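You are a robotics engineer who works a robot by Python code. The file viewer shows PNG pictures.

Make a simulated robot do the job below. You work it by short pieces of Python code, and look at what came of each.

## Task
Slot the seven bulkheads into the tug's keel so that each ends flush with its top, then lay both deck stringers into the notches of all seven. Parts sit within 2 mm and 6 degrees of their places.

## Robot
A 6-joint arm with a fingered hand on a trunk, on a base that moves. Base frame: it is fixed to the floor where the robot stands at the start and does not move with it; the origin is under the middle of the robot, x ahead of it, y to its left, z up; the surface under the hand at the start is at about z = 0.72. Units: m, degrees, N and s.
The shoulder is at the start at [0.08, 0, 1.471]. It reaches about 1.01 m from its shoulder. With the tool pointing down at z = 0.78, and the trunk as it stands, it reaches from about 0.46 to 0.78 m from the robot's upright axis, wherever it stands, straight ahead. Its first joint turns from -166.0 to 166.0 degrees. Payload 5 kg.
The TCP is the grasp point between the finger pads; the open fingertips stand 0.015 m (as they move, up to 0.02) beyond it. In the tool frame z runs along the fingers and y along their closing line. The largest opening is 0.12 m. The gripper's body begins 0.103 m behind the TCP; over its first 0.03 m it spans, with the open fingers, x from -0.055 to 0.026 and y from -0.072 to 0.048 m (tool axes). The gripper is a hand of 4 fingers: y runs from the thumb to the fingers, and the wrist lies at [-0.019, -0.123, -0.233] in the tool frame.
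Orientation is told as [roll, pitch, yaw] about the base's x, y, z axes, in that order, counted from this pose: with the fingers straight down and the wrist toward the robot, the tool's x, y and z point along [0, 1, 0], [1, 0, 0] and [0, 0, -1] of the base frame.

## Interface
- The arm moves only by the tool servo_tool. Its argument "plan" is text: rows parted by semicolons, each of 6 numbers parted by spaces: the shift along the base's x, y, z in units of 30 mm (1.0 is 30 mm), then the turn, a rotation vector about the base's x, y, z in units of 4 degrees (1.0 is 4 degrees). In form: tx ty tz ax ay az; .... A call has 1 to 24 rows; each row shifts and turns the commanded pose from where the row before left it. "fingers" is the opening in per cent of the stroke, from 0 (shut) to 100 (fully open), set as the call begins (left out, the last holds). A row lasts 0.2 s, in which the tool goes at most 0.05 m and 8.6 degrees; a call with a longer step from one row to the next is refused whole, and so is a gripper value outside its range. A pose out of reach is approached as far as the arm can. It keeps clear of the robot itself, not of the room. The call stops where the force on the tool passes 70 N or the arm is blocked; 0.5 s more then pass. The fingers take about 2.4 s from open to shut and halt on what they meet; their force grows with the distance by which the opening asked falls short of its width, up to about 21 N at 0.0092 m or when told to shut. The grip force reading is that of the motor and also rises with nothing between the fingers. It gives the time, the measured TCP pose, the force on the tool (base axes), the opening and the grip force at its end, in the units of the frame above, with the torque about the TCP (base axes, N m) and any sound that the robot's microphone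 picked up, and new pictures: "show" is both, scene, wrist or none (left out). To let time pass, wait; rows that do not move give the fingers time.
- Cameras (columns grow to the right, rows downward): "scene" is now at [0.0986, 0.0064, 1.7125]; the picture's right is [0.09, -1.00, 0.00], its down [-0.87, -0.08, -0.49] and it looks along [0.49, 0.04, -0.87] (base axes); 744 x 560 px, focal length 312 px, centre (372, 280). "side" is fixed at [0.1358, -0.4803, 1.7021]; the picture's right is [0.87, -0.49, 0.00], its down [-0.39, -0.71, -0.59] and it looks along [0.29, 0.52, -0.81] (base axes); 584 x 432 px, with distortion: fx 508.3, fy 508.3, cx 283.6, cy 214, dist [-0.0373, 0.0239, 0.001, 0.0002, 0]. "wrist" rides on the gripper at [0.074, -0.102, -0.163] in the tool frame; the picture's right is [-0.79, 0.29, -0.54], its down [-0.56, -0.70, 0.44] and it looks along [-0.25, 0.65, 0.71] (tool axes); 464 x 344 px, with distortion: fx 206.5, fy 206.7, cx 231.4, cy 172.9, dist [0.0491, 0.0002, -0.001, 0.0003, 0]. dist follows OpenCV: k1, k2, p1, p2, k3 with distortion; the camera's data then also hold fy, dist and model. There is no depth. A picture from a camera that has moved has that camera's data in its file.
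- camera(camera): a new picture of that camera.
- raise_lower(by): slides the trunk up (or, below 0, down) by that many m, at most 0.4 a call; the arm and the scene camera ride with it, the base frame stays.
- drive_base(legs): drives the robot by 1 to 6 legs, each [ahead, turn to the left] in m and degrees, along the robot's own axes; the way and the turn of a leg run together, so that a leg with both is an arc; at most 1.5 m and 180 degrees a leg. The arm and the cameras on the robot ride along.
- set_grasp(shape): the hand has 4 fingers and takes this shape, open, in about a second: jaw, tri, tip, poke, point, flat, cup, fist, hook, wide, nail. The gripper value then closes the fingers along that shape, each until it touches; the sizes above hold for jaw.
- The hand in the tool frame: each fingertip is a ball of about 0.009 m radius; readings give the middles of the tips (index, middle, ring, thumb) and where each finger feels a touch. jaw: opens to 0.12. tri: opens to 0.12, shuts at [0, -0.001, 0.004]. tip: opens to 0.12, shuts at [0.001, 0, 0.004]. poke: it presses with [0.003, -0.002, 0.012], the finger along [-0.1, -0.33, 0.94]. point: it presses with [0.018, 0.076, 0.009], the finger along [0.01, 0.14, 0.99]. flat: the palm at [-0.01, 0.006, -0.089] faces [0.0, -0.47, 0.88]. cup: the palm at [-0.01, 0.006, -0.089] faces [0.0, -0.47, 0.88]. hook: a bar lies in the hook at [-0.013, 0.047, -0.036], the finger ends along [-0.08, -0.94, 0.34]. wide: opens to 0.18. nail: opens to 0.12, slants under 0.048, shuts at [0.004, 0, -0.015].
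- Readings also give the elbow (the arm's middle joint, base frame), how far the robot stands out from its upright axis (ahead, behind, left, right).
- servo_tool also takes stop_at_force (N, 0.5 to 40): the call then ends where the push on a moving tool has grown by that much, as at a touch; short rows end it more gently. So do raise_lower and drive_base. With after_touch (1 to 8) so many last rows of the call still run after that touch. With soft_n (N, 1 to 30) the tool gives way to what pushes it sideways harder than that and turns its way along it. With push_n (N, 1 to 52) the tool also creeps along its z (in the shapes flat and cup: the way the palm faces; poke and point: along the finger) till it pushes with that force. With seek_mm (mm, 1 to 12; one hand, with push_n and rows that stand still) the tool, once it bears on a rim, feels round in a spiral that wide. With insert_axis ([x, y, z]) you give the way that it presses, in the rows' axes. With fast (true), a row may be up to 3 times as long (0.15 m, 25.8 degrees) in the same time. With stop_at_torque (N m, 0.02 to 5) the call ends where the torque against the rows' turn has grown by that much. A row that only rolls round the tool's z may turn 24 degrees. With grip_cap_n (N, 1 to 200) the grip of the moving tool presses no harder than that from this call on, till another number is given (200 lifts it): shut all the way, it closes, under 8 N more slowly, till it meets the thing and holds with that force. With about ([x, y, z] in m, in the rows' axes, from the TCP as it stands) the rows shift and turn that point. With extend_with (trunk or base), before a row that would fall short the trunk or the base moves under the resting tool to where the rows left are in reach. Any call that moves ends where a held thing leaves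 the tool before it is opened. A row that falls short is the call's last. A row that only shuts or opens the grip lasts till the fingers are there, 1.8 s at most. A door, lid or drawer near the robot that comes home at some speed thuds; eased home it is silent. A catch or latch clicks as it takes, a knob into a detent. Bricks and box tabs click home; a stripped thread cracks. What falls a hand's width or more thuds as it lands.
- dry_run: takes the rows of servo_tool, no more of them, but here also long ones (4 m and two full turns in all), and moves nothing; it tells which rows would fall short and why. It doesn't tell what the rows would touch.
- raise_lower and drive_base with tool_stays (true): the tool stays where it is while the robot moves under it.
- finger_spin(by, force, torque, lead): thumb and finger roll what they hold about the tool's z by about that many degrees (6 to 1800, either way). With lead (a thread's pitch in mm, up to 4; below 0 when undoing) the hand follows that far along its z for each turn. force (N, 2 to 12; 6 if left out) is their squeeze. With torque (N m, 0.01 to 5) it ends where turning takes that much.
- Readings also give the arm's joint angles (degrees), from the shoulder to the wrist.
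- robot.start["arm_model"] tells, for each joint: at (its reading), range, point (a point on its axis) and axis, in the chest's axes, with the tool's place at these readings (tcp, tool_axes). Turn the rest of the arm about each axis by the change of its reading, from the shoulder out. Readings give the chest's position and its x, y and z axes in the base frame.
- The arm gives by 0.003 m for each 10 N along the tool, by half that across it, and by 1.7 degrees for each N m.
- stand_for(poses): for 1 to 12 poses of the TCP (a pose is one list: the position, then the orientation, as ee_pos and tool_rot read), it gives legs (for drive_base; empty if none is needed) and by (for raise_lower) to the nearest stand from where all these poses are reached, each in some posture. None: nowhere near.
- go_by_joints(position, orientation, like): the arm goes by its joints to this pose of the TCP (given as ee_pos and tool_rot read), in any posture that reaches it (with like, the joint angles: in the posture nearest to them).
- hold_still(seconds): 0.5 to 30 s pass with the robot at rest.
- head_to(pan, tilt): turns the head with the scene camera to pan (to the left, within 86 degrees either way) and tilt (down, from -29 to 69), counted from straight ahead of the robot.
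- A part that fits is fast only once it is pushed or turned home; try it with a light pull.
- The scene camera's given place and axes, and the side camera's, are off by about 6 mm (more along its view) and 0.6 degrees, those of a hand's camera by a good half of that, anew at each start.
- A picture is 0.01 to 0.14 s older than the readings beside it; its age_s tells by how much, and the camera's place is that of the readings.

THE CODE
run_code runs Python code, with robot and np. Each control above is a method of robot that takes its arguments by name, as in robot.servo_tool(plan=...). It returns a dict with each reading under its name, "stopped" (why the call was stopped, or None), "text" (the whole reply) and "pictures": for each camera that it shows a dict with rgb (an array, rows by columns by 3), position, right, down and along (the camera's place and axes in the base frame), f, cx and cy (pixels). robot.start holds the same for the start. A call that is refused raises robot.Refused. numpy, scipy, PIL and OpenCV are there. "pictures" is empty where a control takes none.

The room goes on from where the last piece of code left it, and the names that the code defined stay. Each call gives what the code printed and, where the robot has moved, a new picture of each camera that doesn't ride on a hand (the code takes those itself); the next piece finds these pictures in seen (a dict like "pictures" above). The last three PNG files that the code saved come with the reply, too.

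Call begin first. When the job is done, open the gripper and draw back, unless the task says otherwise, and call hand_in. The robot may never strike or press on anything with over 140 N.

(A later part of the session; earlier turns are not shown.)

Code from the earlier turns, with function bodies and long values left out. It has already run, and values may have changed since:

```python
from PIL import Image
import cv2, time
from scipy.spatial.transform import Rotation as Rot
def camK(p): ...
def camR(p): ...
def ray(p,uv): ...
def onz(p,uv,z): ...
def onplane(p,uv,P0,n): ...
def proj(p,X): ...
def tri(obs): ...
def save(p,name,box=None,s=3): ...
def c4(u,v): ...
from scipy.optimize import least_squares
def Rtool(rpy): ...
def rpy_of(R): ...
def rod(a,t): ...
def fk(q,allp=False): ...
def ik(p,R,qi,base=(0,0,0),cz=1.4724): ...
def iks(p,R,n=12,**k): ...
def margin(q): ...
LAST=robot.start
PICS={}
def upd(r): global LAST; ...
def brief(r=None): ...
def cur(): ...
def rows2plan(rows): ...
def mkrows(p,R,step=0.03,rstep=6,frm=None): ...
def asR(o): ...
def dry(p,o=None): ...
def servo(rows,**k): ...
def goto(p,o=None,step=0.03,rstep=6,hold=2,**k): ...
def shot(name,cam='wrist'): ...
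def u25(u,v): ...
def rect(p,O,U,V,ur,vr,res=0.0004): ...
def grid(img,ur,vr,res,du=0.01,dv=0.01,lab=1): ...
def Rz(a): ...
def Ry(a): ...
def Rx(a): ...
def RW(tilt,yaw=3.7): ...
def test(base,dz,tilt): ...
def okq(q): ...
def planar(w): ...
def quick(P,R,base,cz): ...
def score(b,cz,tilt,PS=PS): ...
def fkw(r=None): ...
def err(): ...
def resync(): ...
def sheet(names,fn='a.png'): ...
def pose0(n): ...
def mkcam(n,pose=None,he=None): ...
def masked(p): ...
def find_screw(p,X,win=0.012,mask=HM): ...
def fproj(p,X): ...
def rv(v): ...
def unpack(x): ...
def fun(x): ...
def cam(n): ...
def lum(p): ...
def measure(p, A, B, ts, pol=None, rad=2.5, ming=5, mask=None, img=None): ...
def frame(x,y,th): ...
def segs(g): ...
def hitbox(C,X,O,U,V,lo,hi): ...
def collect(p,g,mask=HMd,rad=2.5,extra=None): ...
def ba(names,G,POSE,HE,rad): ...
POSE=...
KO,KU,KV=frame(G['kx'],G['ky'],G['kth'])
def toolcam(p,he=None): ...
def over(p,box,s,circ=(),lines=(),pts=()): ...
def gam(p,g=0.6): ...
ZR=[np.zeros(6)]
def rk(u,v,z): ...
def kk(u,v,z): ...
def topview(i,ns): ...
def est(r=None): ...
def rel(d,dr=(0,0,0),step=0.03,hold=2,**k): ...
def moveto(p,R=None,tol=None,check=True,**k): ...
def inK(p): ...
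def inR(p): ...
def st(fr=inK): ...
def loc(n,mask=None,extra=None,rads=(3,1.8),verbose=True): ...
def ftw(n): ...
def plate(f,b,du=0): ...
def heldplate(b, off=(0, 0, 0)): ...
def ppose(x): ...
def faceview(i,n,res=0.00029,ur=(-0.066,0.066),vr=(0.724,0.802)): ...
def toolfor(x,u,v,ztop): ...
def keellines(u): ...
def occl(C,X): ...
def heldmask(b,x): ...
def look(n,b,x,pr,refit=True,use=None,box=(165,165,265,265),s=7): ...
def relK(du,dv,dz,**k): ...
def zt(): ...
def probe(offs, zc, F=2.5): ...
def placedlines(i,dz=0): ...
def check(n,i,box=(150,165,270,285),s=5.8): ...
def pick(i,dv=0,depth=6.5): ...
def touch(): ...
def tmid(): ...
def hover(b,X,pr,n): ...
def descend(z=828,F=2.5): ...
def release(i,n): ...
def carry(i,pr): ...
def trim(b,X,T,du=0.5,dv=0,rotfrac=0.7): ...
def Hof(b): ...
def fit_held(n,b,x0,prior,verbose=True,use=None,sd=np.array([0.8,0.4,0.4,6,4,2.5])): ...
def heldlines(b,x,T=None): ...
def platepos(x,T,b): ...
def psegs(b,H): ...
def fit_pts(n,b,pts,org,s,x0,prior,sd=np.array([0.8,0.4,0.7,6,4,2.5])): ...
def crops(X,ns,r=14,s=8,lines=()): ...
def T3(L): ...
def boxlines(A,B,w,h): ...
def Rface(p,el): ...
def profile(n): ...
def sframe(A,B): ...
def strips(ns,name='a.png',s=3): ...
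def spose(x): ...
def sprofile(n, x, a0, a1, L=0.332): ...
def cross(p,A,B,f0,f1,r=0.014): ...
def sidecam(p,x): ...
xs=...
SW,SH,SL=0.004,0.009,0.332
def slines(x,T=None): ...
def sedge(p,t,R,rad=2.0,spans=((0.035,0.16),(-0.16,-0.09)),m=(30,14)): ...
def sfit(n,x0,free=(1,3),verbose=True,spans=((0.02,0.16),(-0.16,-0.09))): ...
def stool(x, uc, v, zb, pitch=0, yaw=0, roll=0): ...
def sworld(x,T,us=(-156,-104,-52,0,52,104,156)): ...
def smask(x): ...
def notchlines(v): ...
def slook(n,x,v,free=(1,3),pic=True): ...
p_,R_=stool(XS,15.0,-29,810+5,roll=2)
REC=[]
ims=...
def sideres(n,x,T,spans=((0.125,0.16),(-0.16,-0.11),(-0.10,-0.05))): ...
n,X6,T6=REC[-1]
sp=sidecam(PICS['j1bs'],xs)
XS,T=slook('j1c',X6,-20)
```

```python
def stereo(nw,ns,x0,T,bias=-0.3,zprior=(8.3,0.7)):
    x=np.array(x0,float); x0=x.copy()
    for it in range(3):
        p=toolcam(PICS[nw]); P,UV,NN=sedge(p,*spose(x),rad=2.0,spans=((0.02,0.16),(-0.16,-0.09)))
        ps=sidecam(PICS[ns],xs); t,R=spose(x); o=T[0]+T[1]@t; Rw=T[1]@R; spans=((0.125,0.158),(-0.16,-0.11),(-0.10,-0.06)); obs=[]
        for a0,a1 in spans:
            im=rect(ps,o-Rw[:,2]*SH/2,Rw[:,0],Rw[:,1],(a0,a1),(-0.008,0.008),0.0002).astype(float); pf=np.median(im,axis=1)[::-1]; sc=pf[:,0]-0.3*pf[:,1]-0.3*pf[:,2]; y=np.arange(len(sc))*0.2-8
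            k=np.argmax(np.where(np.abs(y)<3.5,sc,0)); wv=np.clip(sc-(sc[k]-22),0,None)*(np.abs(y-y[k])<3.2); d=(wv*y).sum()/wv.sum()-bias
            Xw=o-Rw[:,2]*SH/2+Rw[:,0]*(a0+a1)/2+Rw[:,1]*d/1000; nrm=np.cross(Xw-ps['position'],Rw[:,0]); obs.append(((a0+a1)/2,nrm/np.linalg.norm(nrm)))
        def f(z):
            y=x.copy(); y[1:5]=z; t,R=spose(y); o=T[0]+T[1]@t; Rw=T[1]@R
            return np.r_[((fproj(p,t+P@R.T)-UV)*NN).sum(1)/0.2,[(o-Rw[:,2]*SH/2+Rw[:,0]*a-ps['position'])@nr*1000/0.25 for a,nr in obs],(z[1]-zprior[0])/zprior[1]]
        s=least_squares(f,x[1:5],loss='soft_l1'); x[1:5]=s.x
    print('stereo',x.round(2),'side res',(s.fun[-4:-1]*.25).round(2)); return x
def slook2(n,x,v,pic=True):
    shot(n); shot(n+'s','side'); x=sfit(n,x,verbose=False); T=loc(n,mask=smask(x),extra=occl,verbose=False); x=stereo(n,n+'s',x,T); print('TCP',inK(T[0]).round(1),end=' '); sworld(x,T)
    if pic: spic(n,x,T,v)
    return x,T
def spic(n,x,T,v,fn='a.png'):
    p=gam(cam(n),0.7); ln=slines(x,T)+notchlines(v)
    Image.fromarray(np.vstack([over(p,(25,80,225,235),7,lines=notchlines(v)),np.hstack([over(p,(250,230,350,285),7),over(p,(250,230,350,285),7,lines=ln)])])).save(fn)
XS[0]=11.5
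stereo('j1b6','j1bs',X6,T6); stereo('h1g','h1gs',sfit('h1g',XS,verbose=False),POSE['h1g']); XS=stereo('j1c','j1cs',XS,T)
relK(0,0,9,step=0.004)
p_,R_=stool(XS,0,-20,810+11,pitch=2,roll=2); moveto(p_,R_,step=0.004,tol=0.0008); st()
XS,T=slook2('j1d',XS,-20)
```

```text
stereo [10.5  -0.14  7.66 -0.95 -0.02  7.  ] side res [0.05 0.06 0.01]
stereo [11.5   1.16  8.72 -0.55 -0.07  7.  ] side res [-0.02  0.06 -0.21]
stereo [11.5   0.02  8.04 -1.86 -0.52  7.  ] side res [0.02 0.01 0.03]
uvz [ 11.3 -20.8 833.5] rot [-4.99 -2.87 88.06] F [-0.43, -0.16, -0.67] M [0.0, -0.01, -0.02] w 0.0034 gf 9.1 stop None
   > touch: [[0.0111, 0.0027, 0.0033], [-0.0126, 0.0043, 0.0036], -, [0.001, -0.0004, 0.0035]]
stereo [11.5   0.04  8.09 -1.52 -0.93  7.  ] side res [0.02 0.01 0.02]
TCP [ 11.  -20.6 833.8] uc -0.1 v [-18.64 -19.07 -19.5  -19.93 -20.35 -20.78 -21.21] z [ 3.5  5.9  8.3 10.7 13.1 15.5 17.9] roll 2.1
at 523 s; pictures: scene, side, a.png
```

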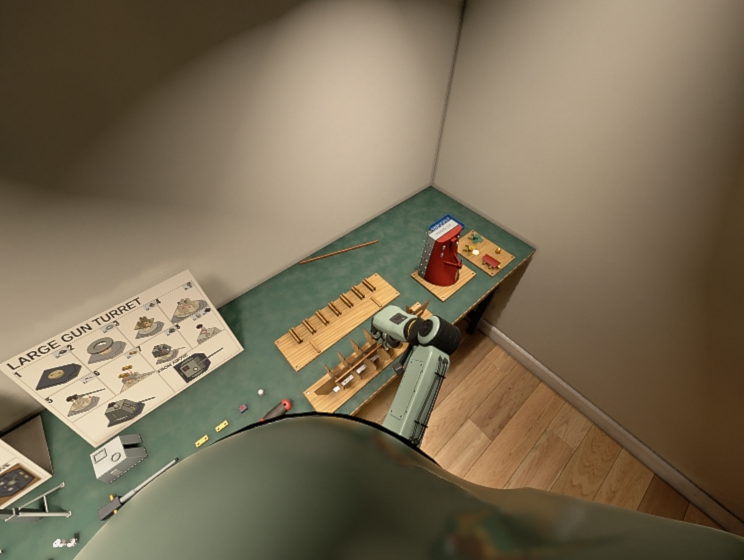

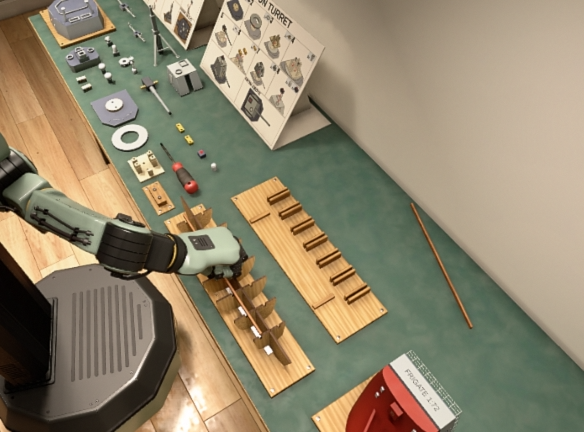

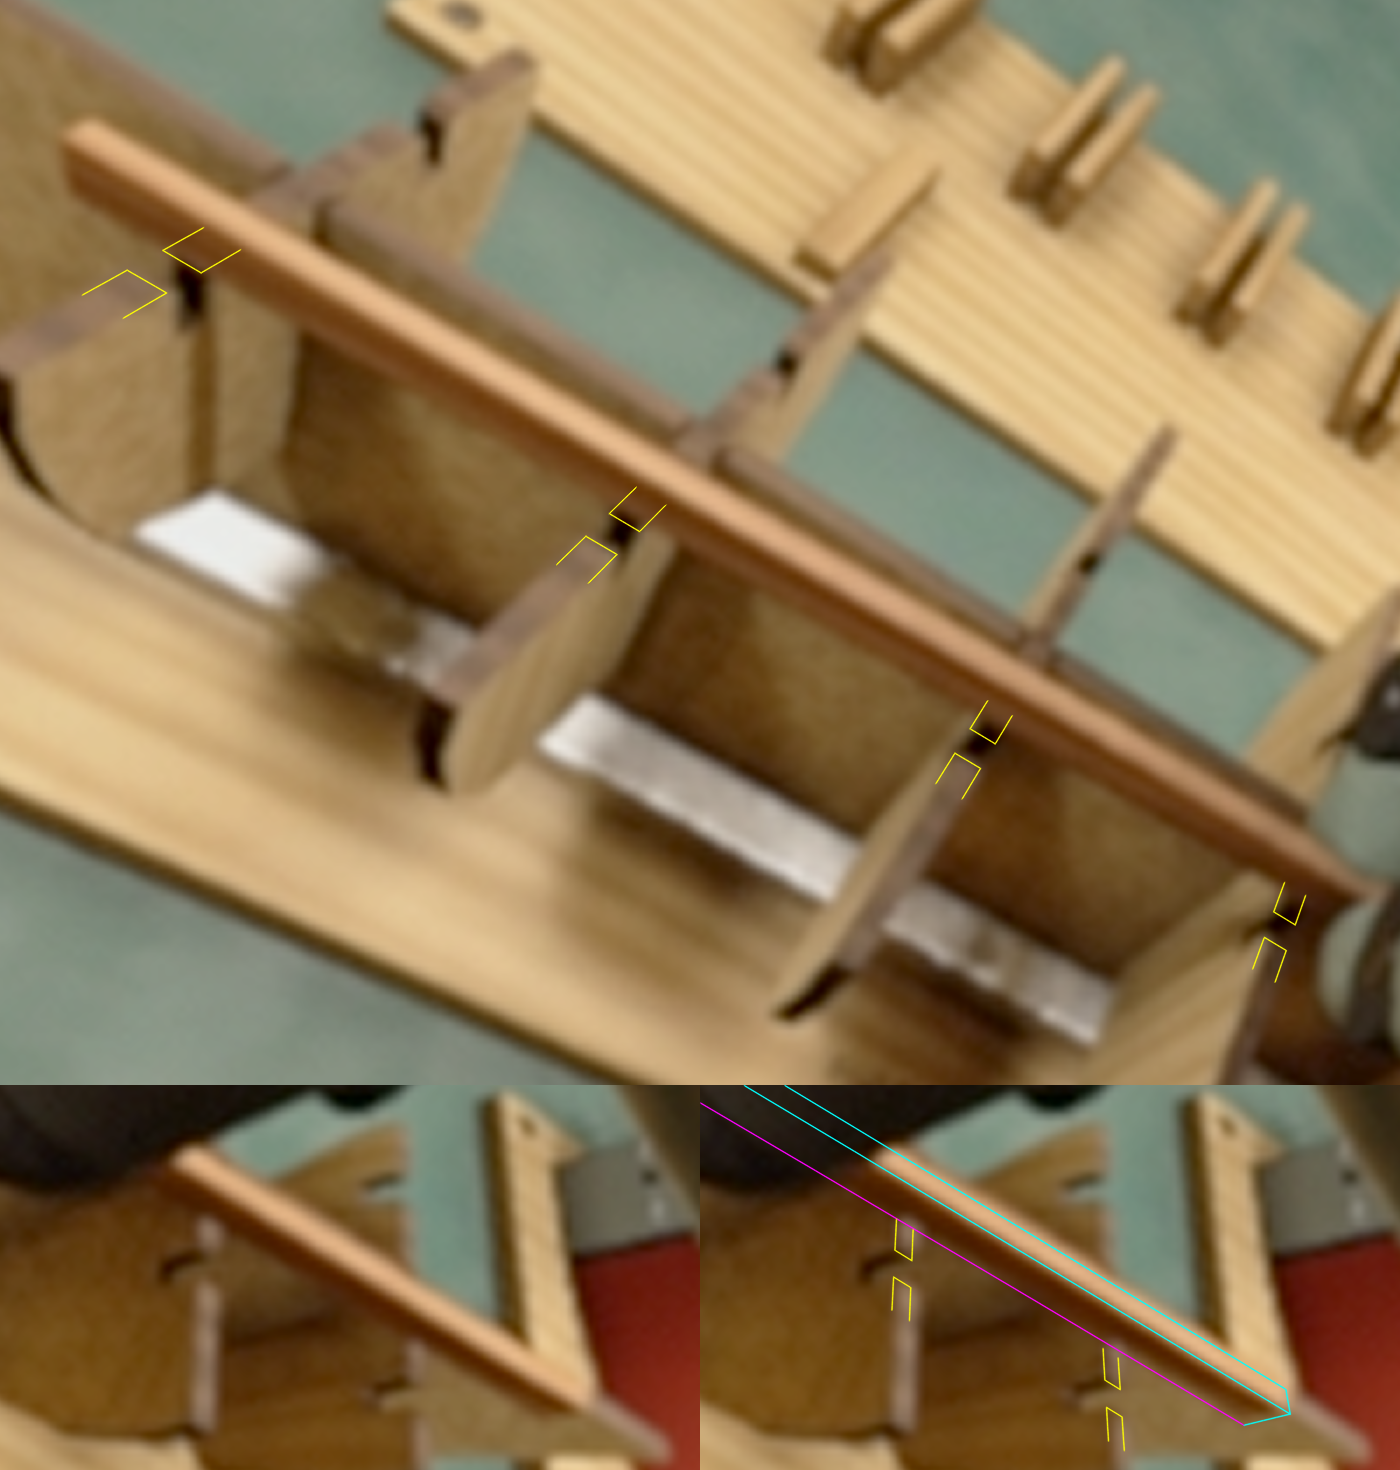

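```python
import inspect
XS,T=slook2('t1',XS,-20)
save(gam(PICS['t1']['rgb']),'b.png') if False else None
from PIL import Image
Image.fromarray(PICS['t1']['rgb']).resize((928,688),Image.LANCZOS).save('b.png')
Image.fromarray(PICS['t1s']['rgb']).resize((1168,864),Image.LANCZOS).save('c.png')
st()
print(LAST['text'])
```

```text
stereo [11.5   0.04  8.09 -1.53 -0.92  7.  ] side res [0.02 0.   0.03]
TCP [ 11.  -20.6 833.8] uc -0.1 v [-18.65 -19.08 -19.5  -19.93 -20.35 -20.77 -21.2 ] z [ 3.5  5.9  8.3 10.7 13.1 15.5 17.9] roll 2.1
uvz [ 11.3 -20.8 833.5] rot [-4.99 -2.87 88.06] F [-0.43, -0.16, -0.67] M [0.0, -0.01, -0.02] w 0.0034 gf 9.1 stop None
   > touch: [[0.0111, 0.0027, 0.0033], [-0.0126, 0.0043, 0.0036], -, [0.001, -0.0004, 0.0035]]
clock: 523.3
ee_pos: [0.2695, 0.0189, 0.8335]
tool_rot: [-1.6, -5.0, 1.8]
force: [-0.3, -0.2, 0.7]
mean force: [-0.43, -0.16, -0.67]
moment: [0.0, -0.01, -0.02]
grip_width: 0.0034
gripper_force: 9.1
shape: tri
fingertips: [[0.0107, 0.0104, 0.0047], [-0.011, 0.0114, 0.0041], [-0.0333, -0.0054, -0.0771], [0.0008, -0.0076, 0.003]]
touch: [[0.0111, 0.0027, 0.0033], [-0.0126, 0.0043, 0.0036], -, [0.001, -0.0004, 0.0035]]
joint angles: [47.6, 1.4, 0.0, 106.2, 36.8, -86.5, -61.0]
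elbow: [-0.0227, 0.2999, 0.9866]
joints allow a turn about the tool's z of: [140.0, -50.0]
trunk travel left (down, up): [-0.675, 0.165]
robot x, y, heading: [-0.1224, 0.3702, -15.8]
stands out: [0.532, 0.296, 0.338, 0.345]
chest position: [-0.1202, 0.3682, 1.3957]
chest axes: [[0.9613, -0.2754, -0.0001], [0.2754, 0.9613, 0.0001], [0.0001, -0.0002, 1.0]]
head pan, tilt: [-22.0, 52.0]
at 523 s; pictures: a.png, b.png, c.png
```

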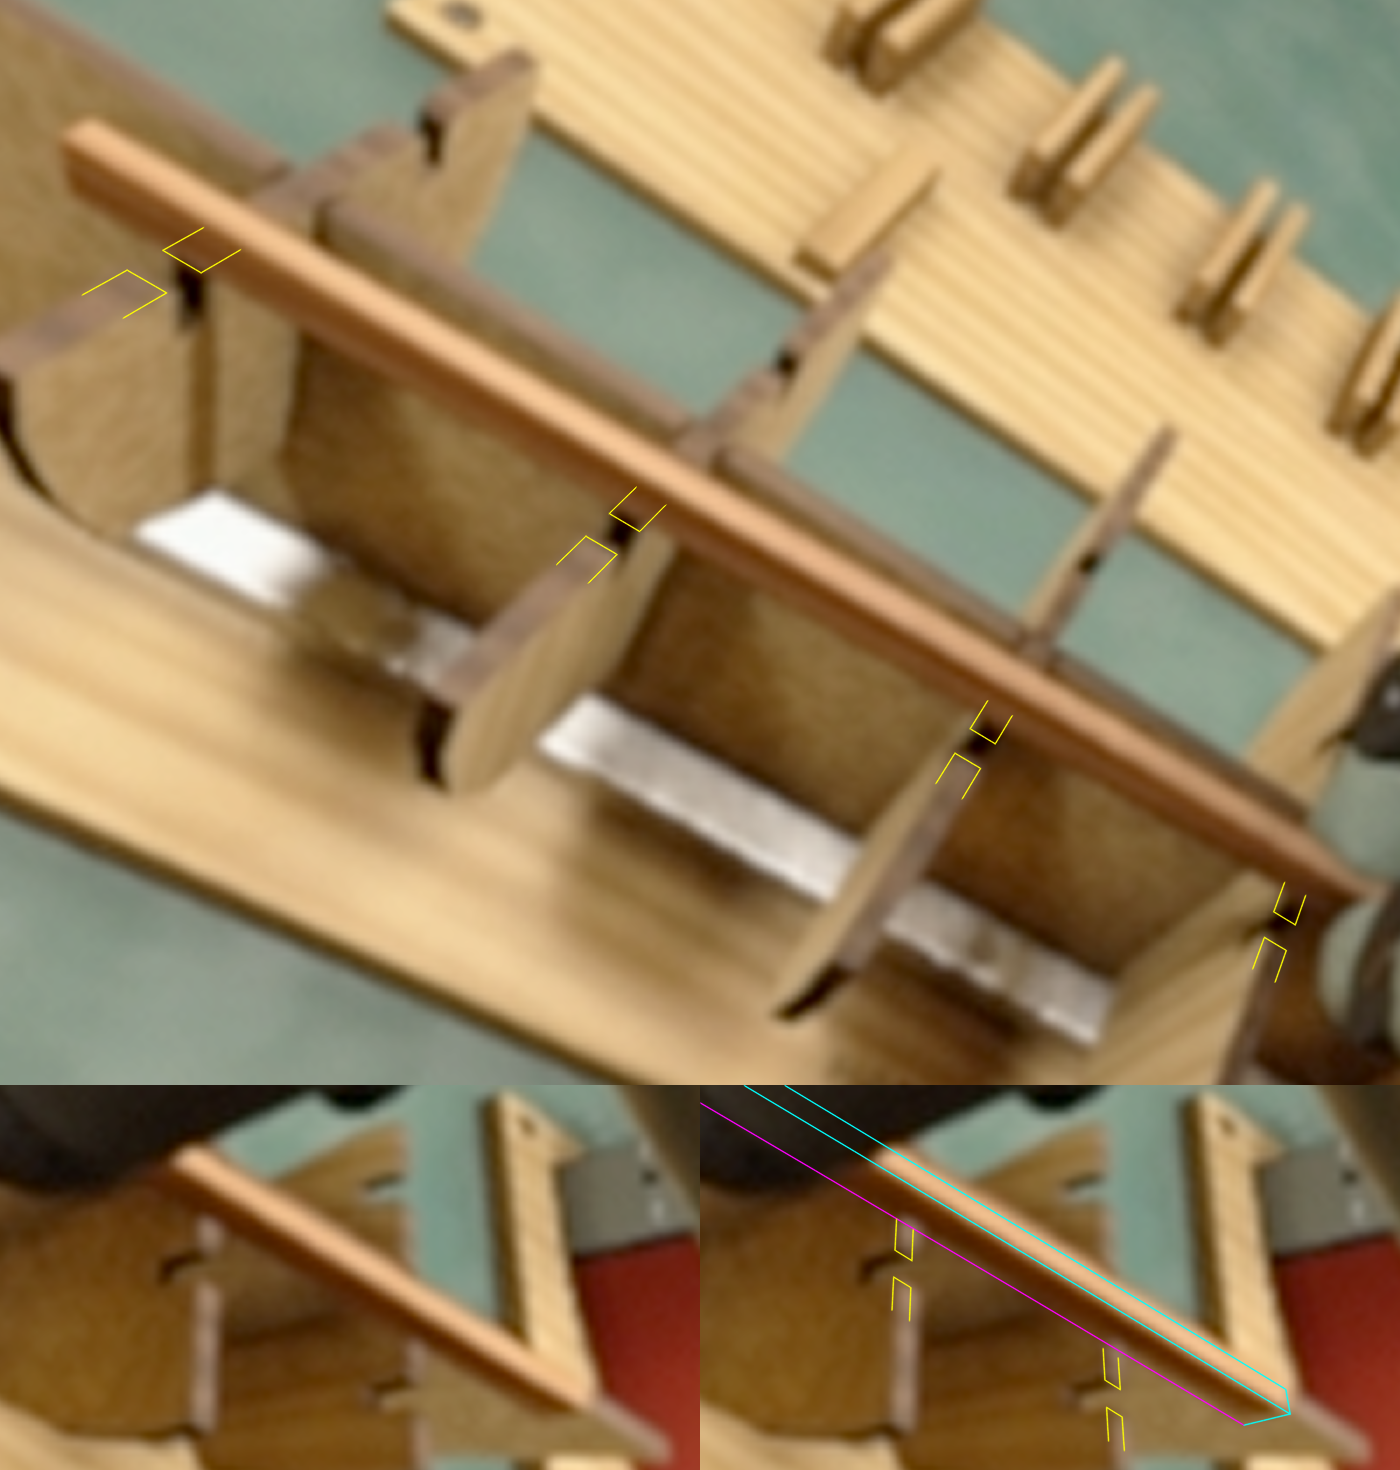

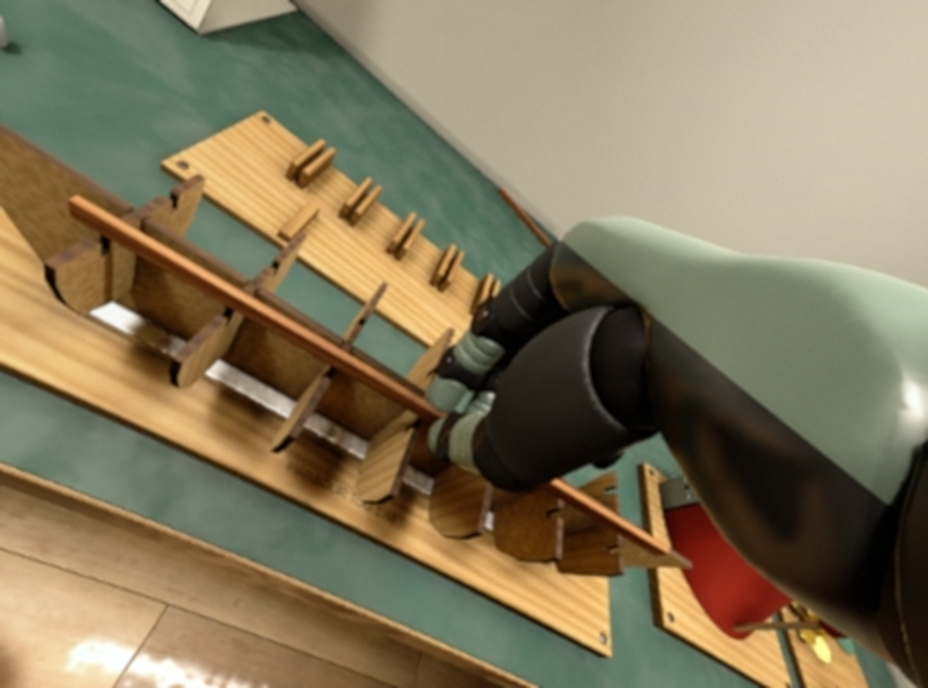

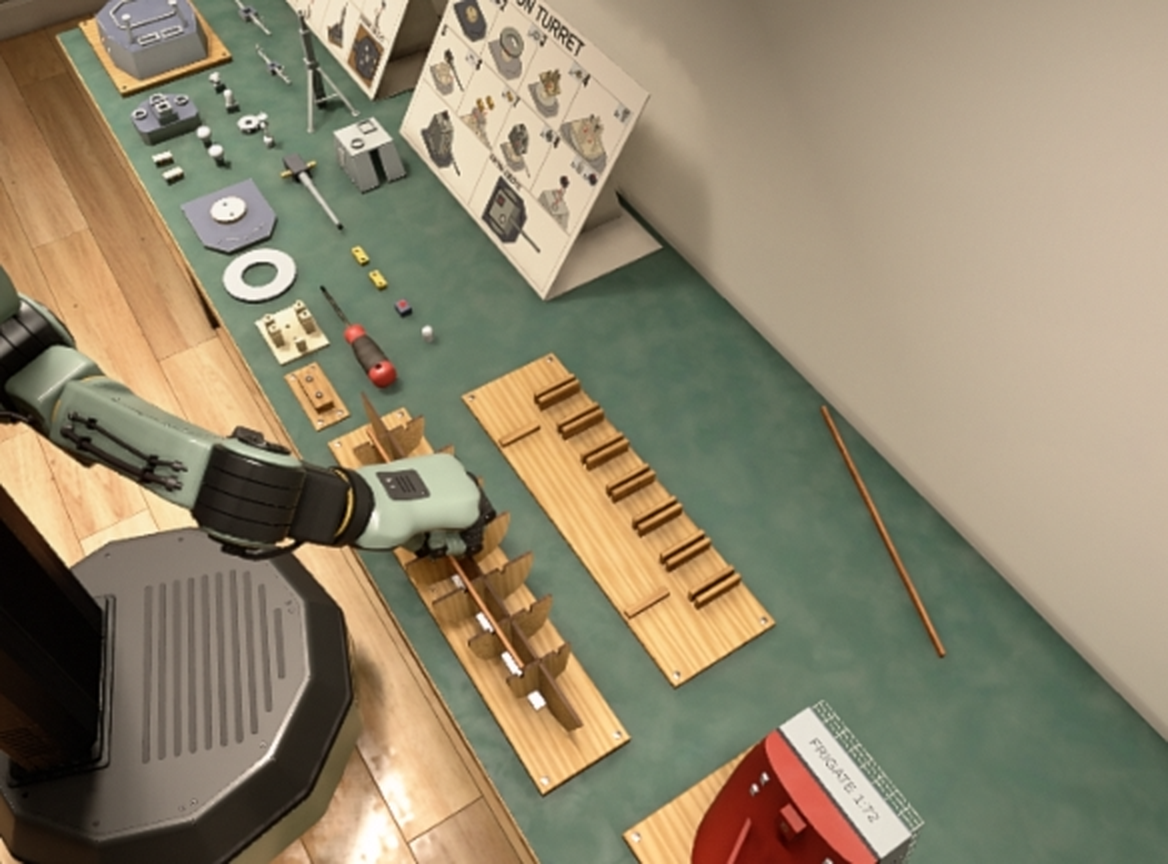

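```python
def sgo(x,T,uc,v,zb,pitch,yaw=0,roll=2,step=0.002,**k):
    p,R=stool(x,uc,v,zb,pitch,yaw,roll)
    d=p-T[0]; dr=np.degrees(Rot.from_matrix(R@T[1].T).as_rotvec())
    print('move uvz',np.array([d@KU,d@KV,d[2]]).round(4)*1000,'rot uvz',np.array([dr@KU,dr@KV,dr[2]]).round(2))
    n=int(max(2,np.ceil(np.linalg.norm(d)/step),np.ceil(np.linalg.norm(dr)/0.5)))
    return servo([np.r_[d,dr]/n]*n+ZR*3,**k)
sgo(XS,T,0,-20,810+8.6,2.64); st()
XS,T=slook2('t2',XS,-20)
```

```text
move uvz [ 0.1 -0.  -2.1] rot uvz [ 0.08 -0.01  0.48]
uvz [ 11.2 -21.2 832.3] rot [-5.16 -2.79 88.62] F [0.35, 0.27, -0.16] M [0.0, -0.01, 0.02] w 0.0034 gf 8.5 stop None
   > touch: [[0.0107, 0.0029, 0.0036], [-0.0114, 0.0039, 0.0043], -, [0.0012, 0.0, 0.0027]]
stereo [11.5   0.    8.03 -1.55 -0.89  7.  ] side res [ 0.03  0.04 -0.01]
TCP [ 10.  -21.3 831.5] uc -1.0 v [-20.94 -20.87 -20.81 -20.74 -20.67 -20.6  -20.53] z [ 1.   3.5  6.   8.5 11.  13.6 16.1] roll 2.0
at 524 s; pictures: scene, side, a.png
```

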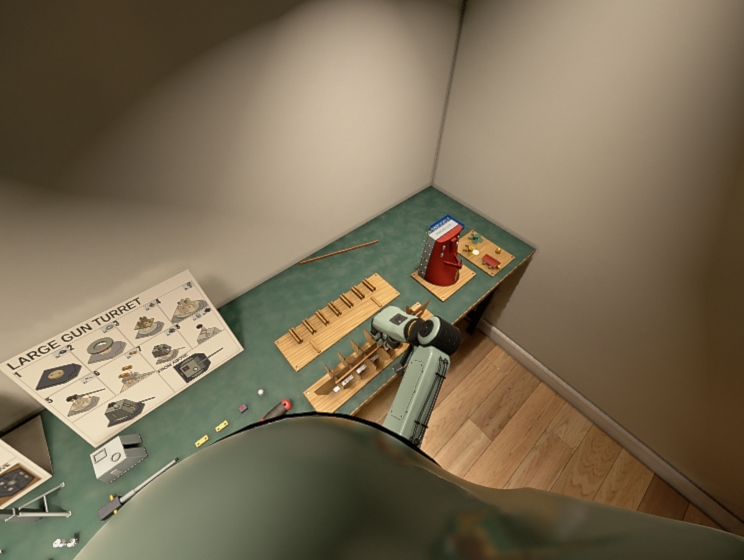

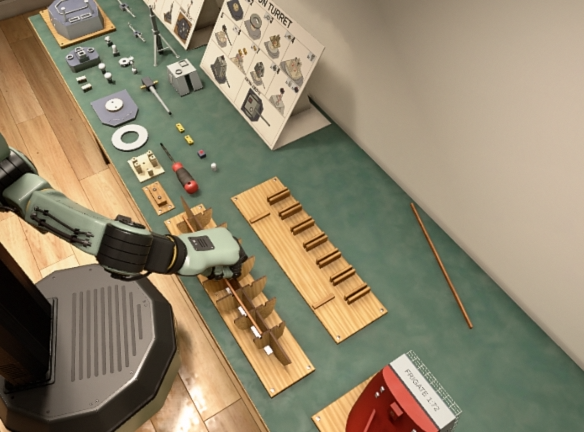

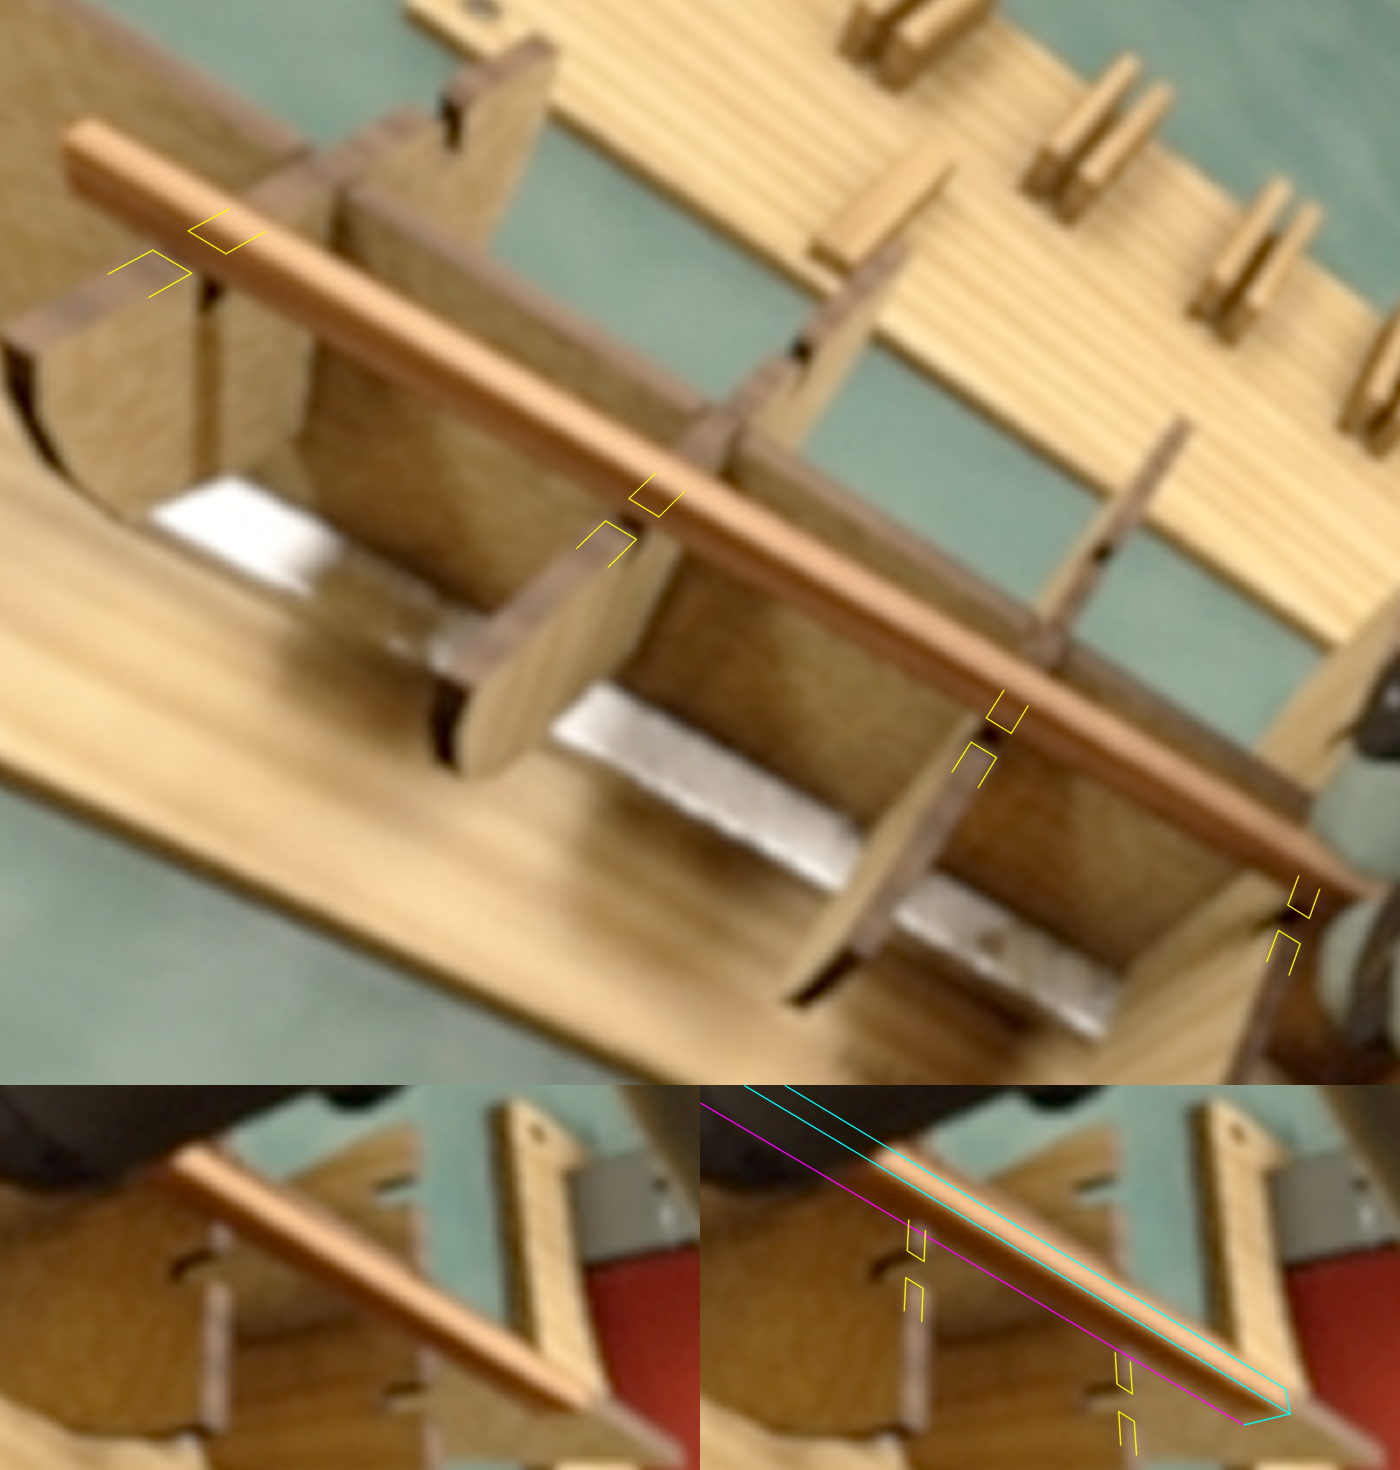

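```python
relK(0.8,0.8,0,step=0.0005,hold=3); st()
XS,T=slook2('t3',XS,-20,pic=False)
```

```text
uvz [ 12.1 -21.2 832.3] rot [-5.11 -2.84 88.54] F [0.01, 0.11, 0.03] M [0.01, 0.05, -0.01] w 0.0034 gf 9.4 stop None
   > touch: [[0.0101, 0.0027, 0.0045], [-0.0121, 0.004, 0.0043], -, [0.0012, -0.0004, 0.0031]]
stereo [11.5   0.07  8.14 -1.54 -0.91  7.  ] side res [0.02 0.01 0.01]
TCP [ 11.  -20.6 831.6] uc 0.0 v [-20.07 -20.04 -20.01 -19.97 -19.94 -19.91 -19.87] z [ 1.   3.4  5.9  8.4 10.9 13.4 15.9] roll 2.0
at 526 s; pictures: scene, side
```

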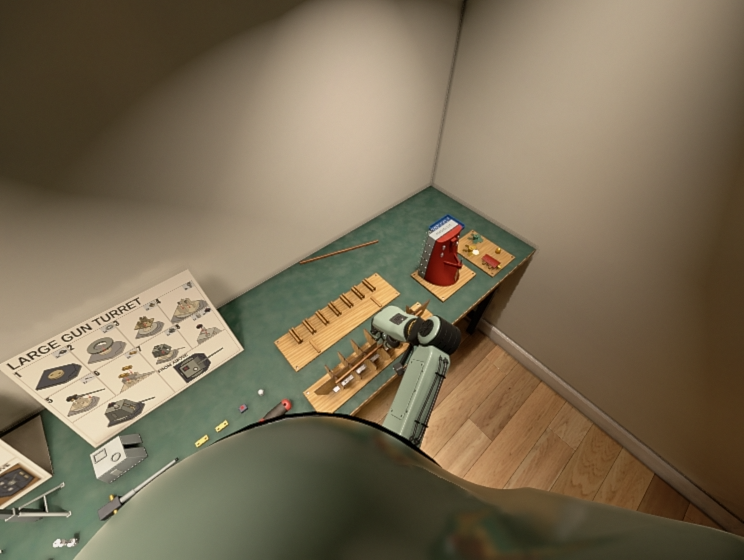

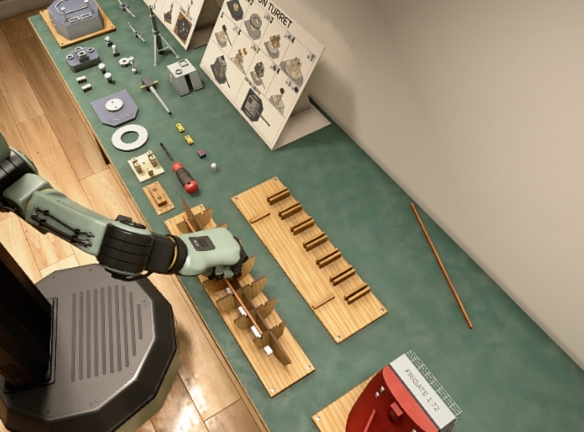

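```python
relK(0,0,-3,step=0.0005,hold=3); st()
XS,T=slook2('t4',XS,-20)
```

```text
uvz [ 11.  -20.  828.4] rot [-5.04 -2.9  88.6 ] F [0.35, -0.11, -0.05] M [-0.03, -0.02, 0.0] w 0.0034 gf 9.3 stop None
   > touch: [[0.0112, 0.0028, 0.0044], [-0.0116, 0.0044, 0.0042], -, [0.0012, 0.0007, 0.0031]]
stereo [11.5   0.09  8.18 -1.65 -0.9   7.  ] side res [ 0.01  0.02 -0.  ]
TCP [ 11.2 -19.5 828.4] uc 0.1 v [-19.37 -19.2  -19.03 -18.87 -18.7  -18.53 -18.37] z [-2.1  0.3  2.8  5.2  7.6 10.  12.5] roll 2.0
at 528 s; pictures: scene, side, a.png
```

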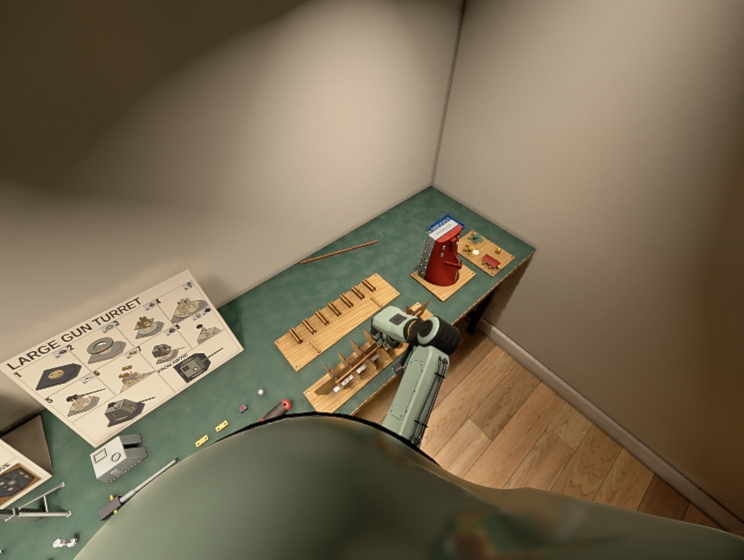

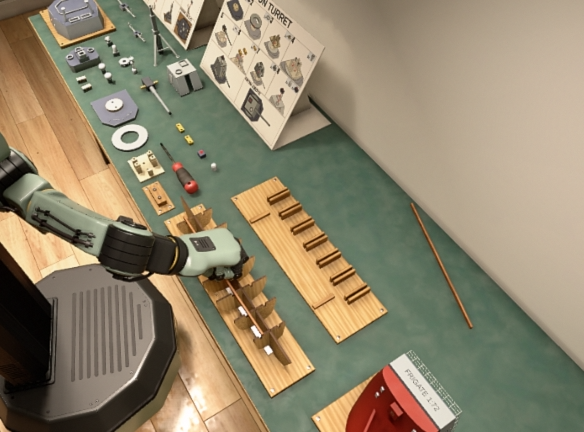

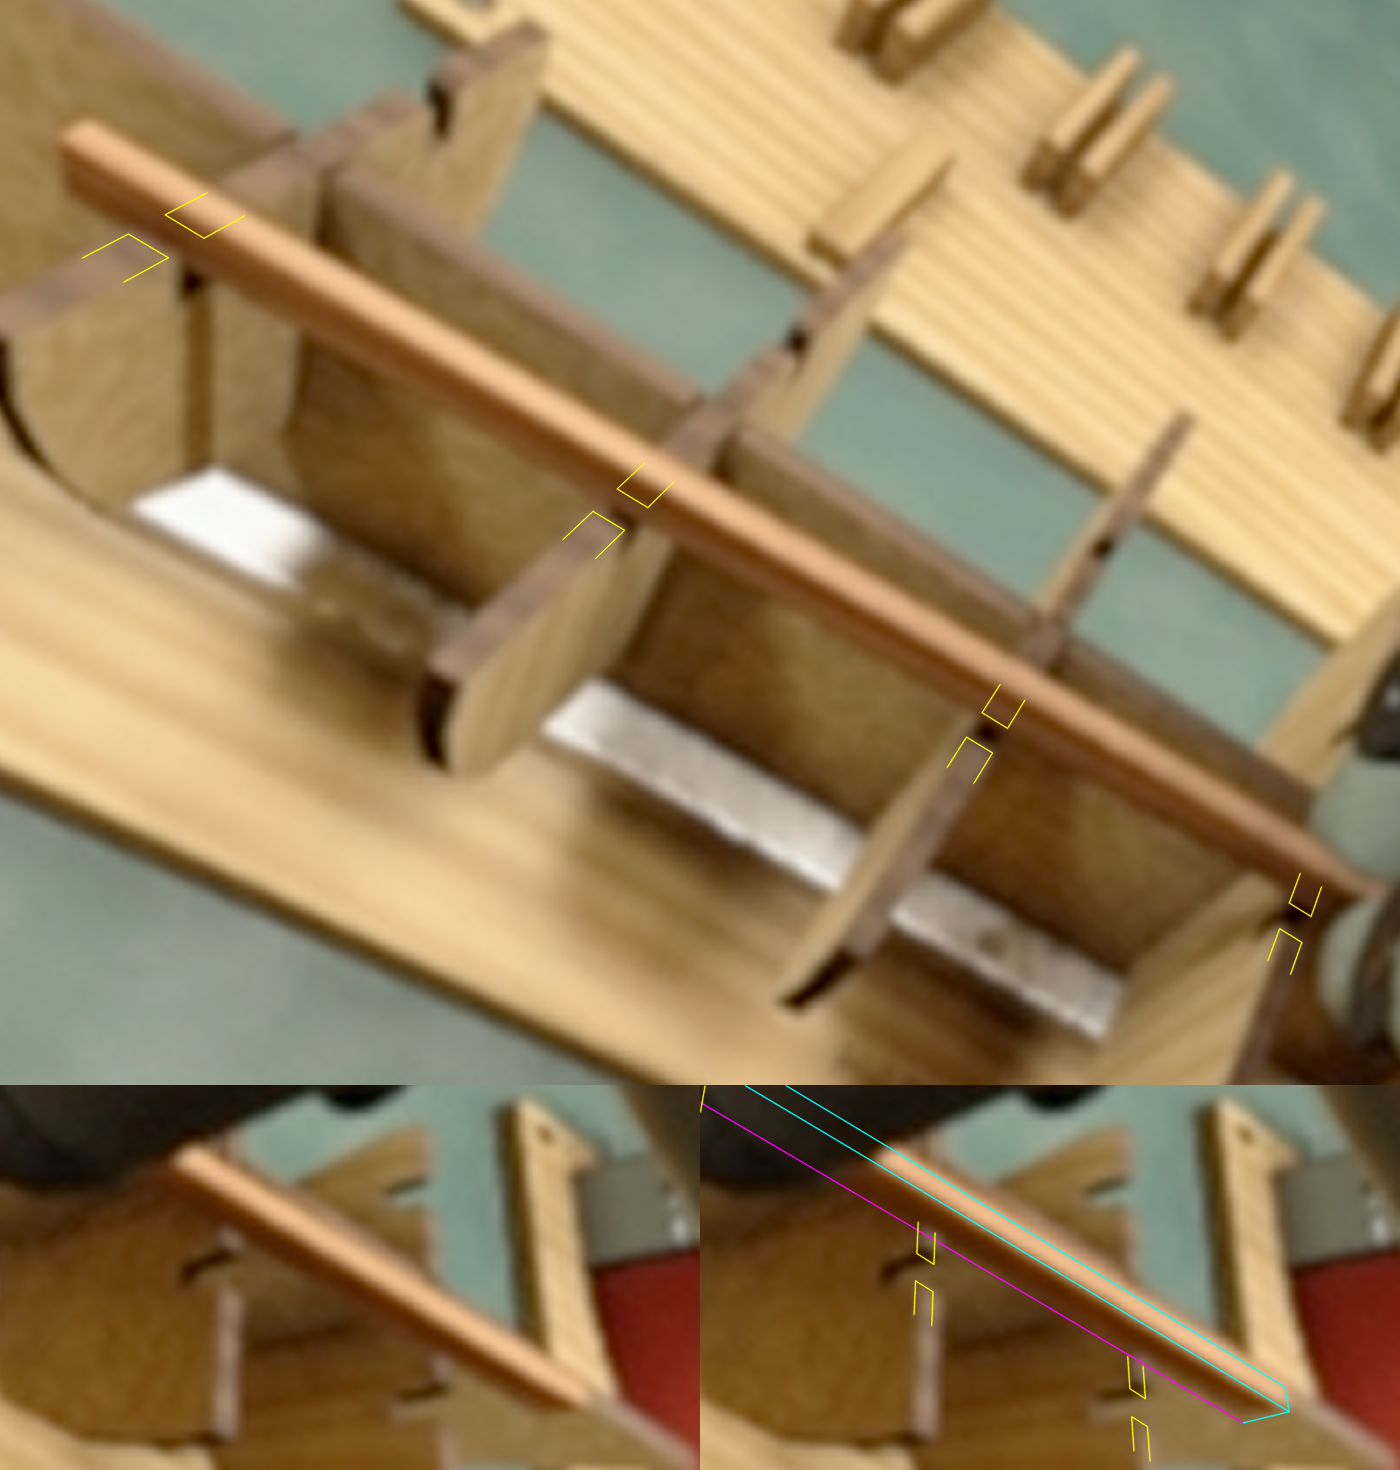

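```python
relK(0,-0.9,0,step=0.0005,hold=3); 
XS,T=slook2('t5',XS,-20,pic=False)
relK(0,0,-2,step=0.0005,hold=3); st()
XS,T=slook2('t6',XS,-20)
```

```text
stereo [11.5  -0.01  8.01 -1.52 -0.88  7.  ] side res [ 0.04  0.06 -0.03]
TCP [ 10.8 -20.8 828. ] uc -0.3 v [-20.32 -20.32 -20.31 -20.3  -20.29 -20.28 -20.27] z [-2.4  0.1  2.5  5.   7.5 10.  12.5] roll 2.0
uvz [ 11.8 -20.7 826.1] rot [-5.1  -2.81 88.63] F [-0.11, -0.04, 0.36] M [0.0, -0.05, 0.0] w 0.0034 gf 8.6 stop None
   > touch: [[0.0107, 0.0029, 0.0043], [-0.0115, 0.0044, 0.0044], -, [0.0009, -0.0002, 0.0031]]
stereo [11.5  -0.05  7.95 -1.54 -0.96  7.  ] side res [ 0.04  0.05 -0.  ]
TCP [ 10.8 -20.3 825.6] uc -0.3 v [-20.06 -20.   -19.95 -19.89 -19.83 -19.77 -19.71] z [-5.  -2.4  0.1  2.6  5.2  7.7 10.2] roll 2.1
at 530 s; pictures: scene, side, a.png
```

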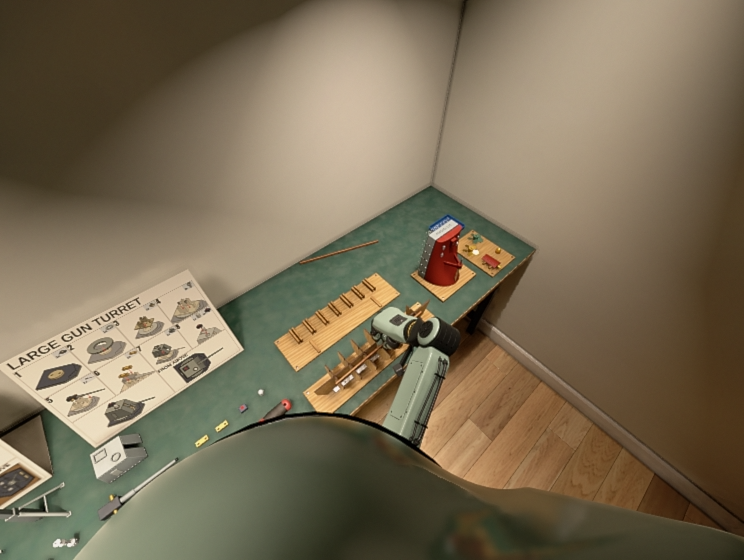

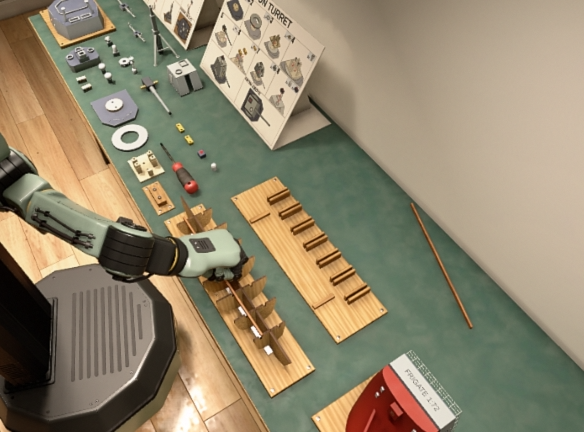

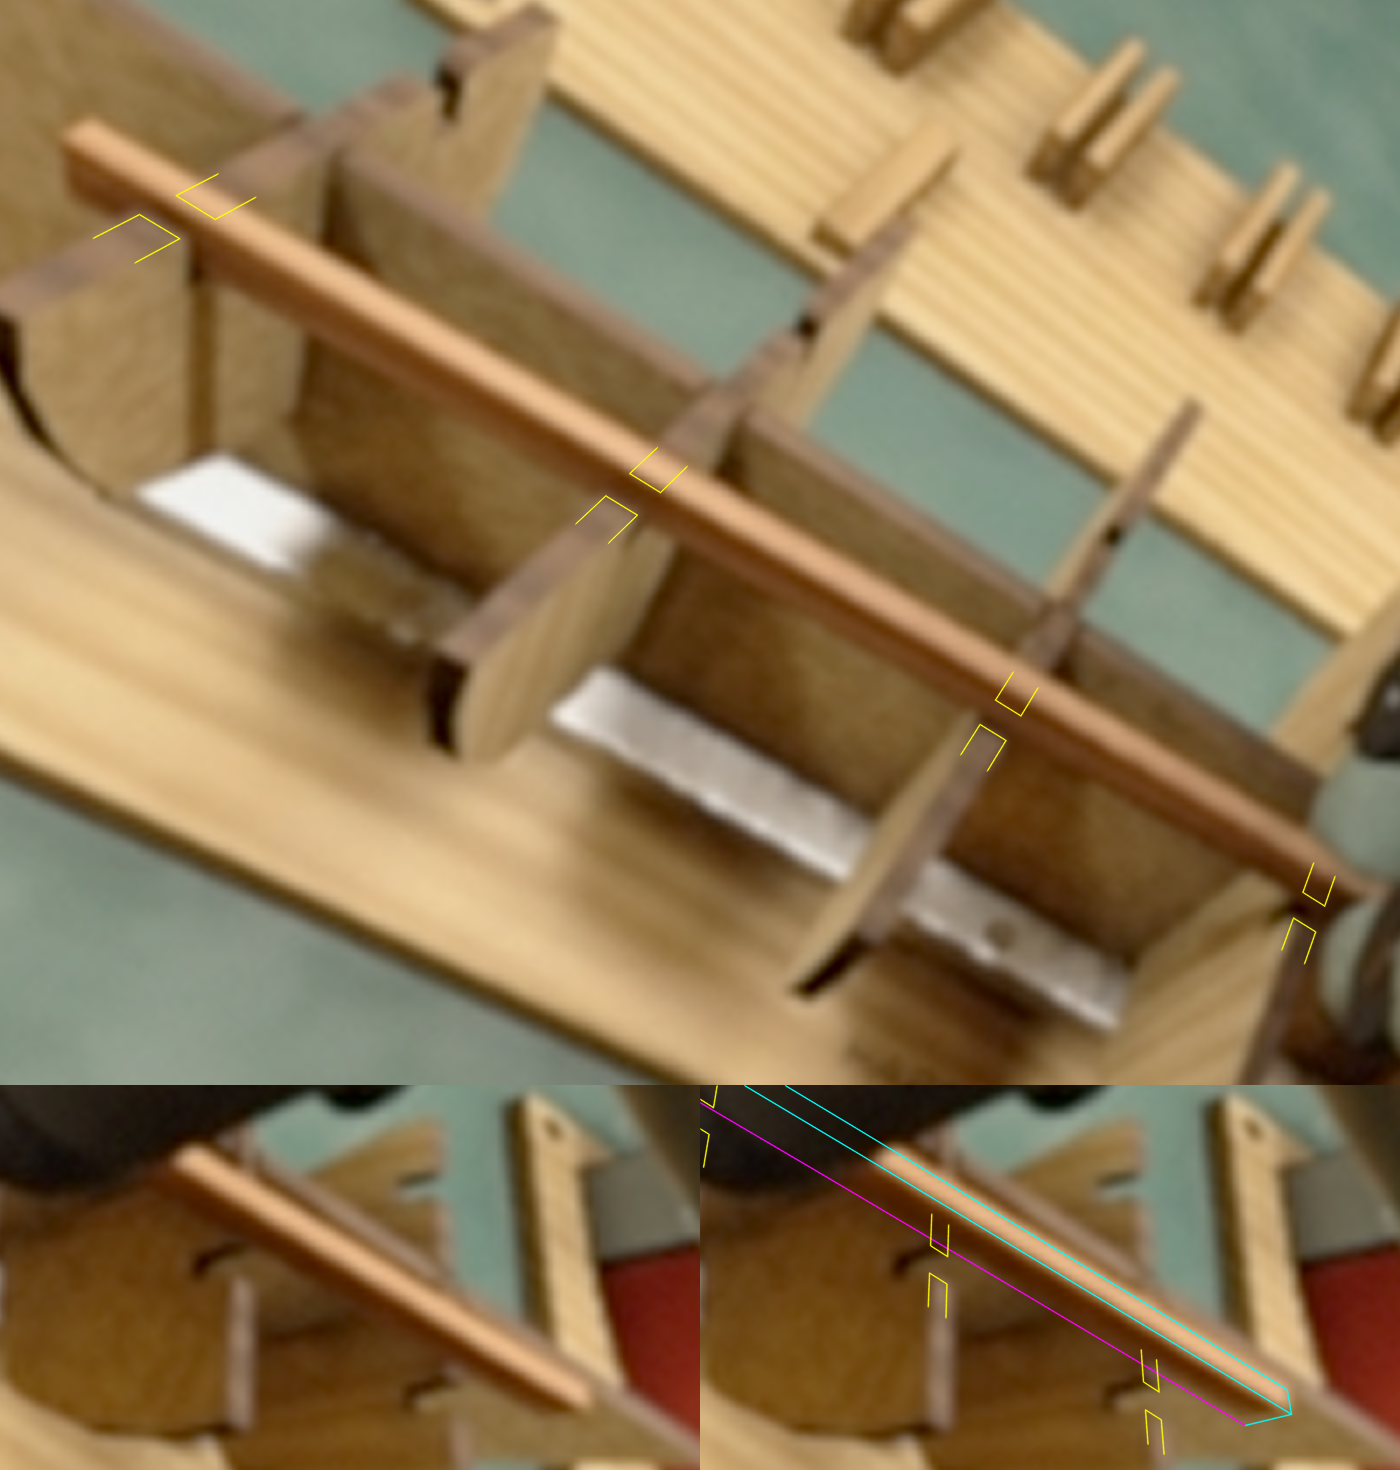

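```python
relK(0,-0.2,-2,step=0.0005,hold=3,stop_at_force=3); st()
XS,T=slook2('t7',XS,-20)
```

```text
STOPPED stopped in row 3: the force on the tool changed by as much as was asked; the commanded pose now lies on the row's line, as far along as the tool got
uvz [ 11.7 -20.8 826.1] rot [-5.11 -2.8  88.63] F [-0.5, 0.6, 1.2] M [0.01, -0.03, -0.01] w 0.0033 gf 9.6 stop stopped in row 3: the force on the tool changed by as much as was asked; the commanded pose now lies on the row's line, as far along as the tool got
   > touch: [[0.0107, 0.0034, 0.0048], [-0.0121, 0.0033, 0.0037], -, [0.0003, 0.0, 0.003]]
   > stopped in row 3: the force on the tool changed by as much as was asked; the commanded pose now lies on the row's line, as far along as the tool got
stereo [11.5  -0.12  7.96 -1.79 -1.17  7.  ] side res [ 0.04  0.04 -0.  ]
TCP [ 10.5 -20.4 825.6] uc -0.5 v [-20.86 -20.6  -20.34 -20.08 -19.81 -19.55 -19.29] z [-5.6 -2.9 -0.1  2.6  5.3  8.1 10.8] roll 2.1
at 531 s; pictures: scene, side, a.png
```

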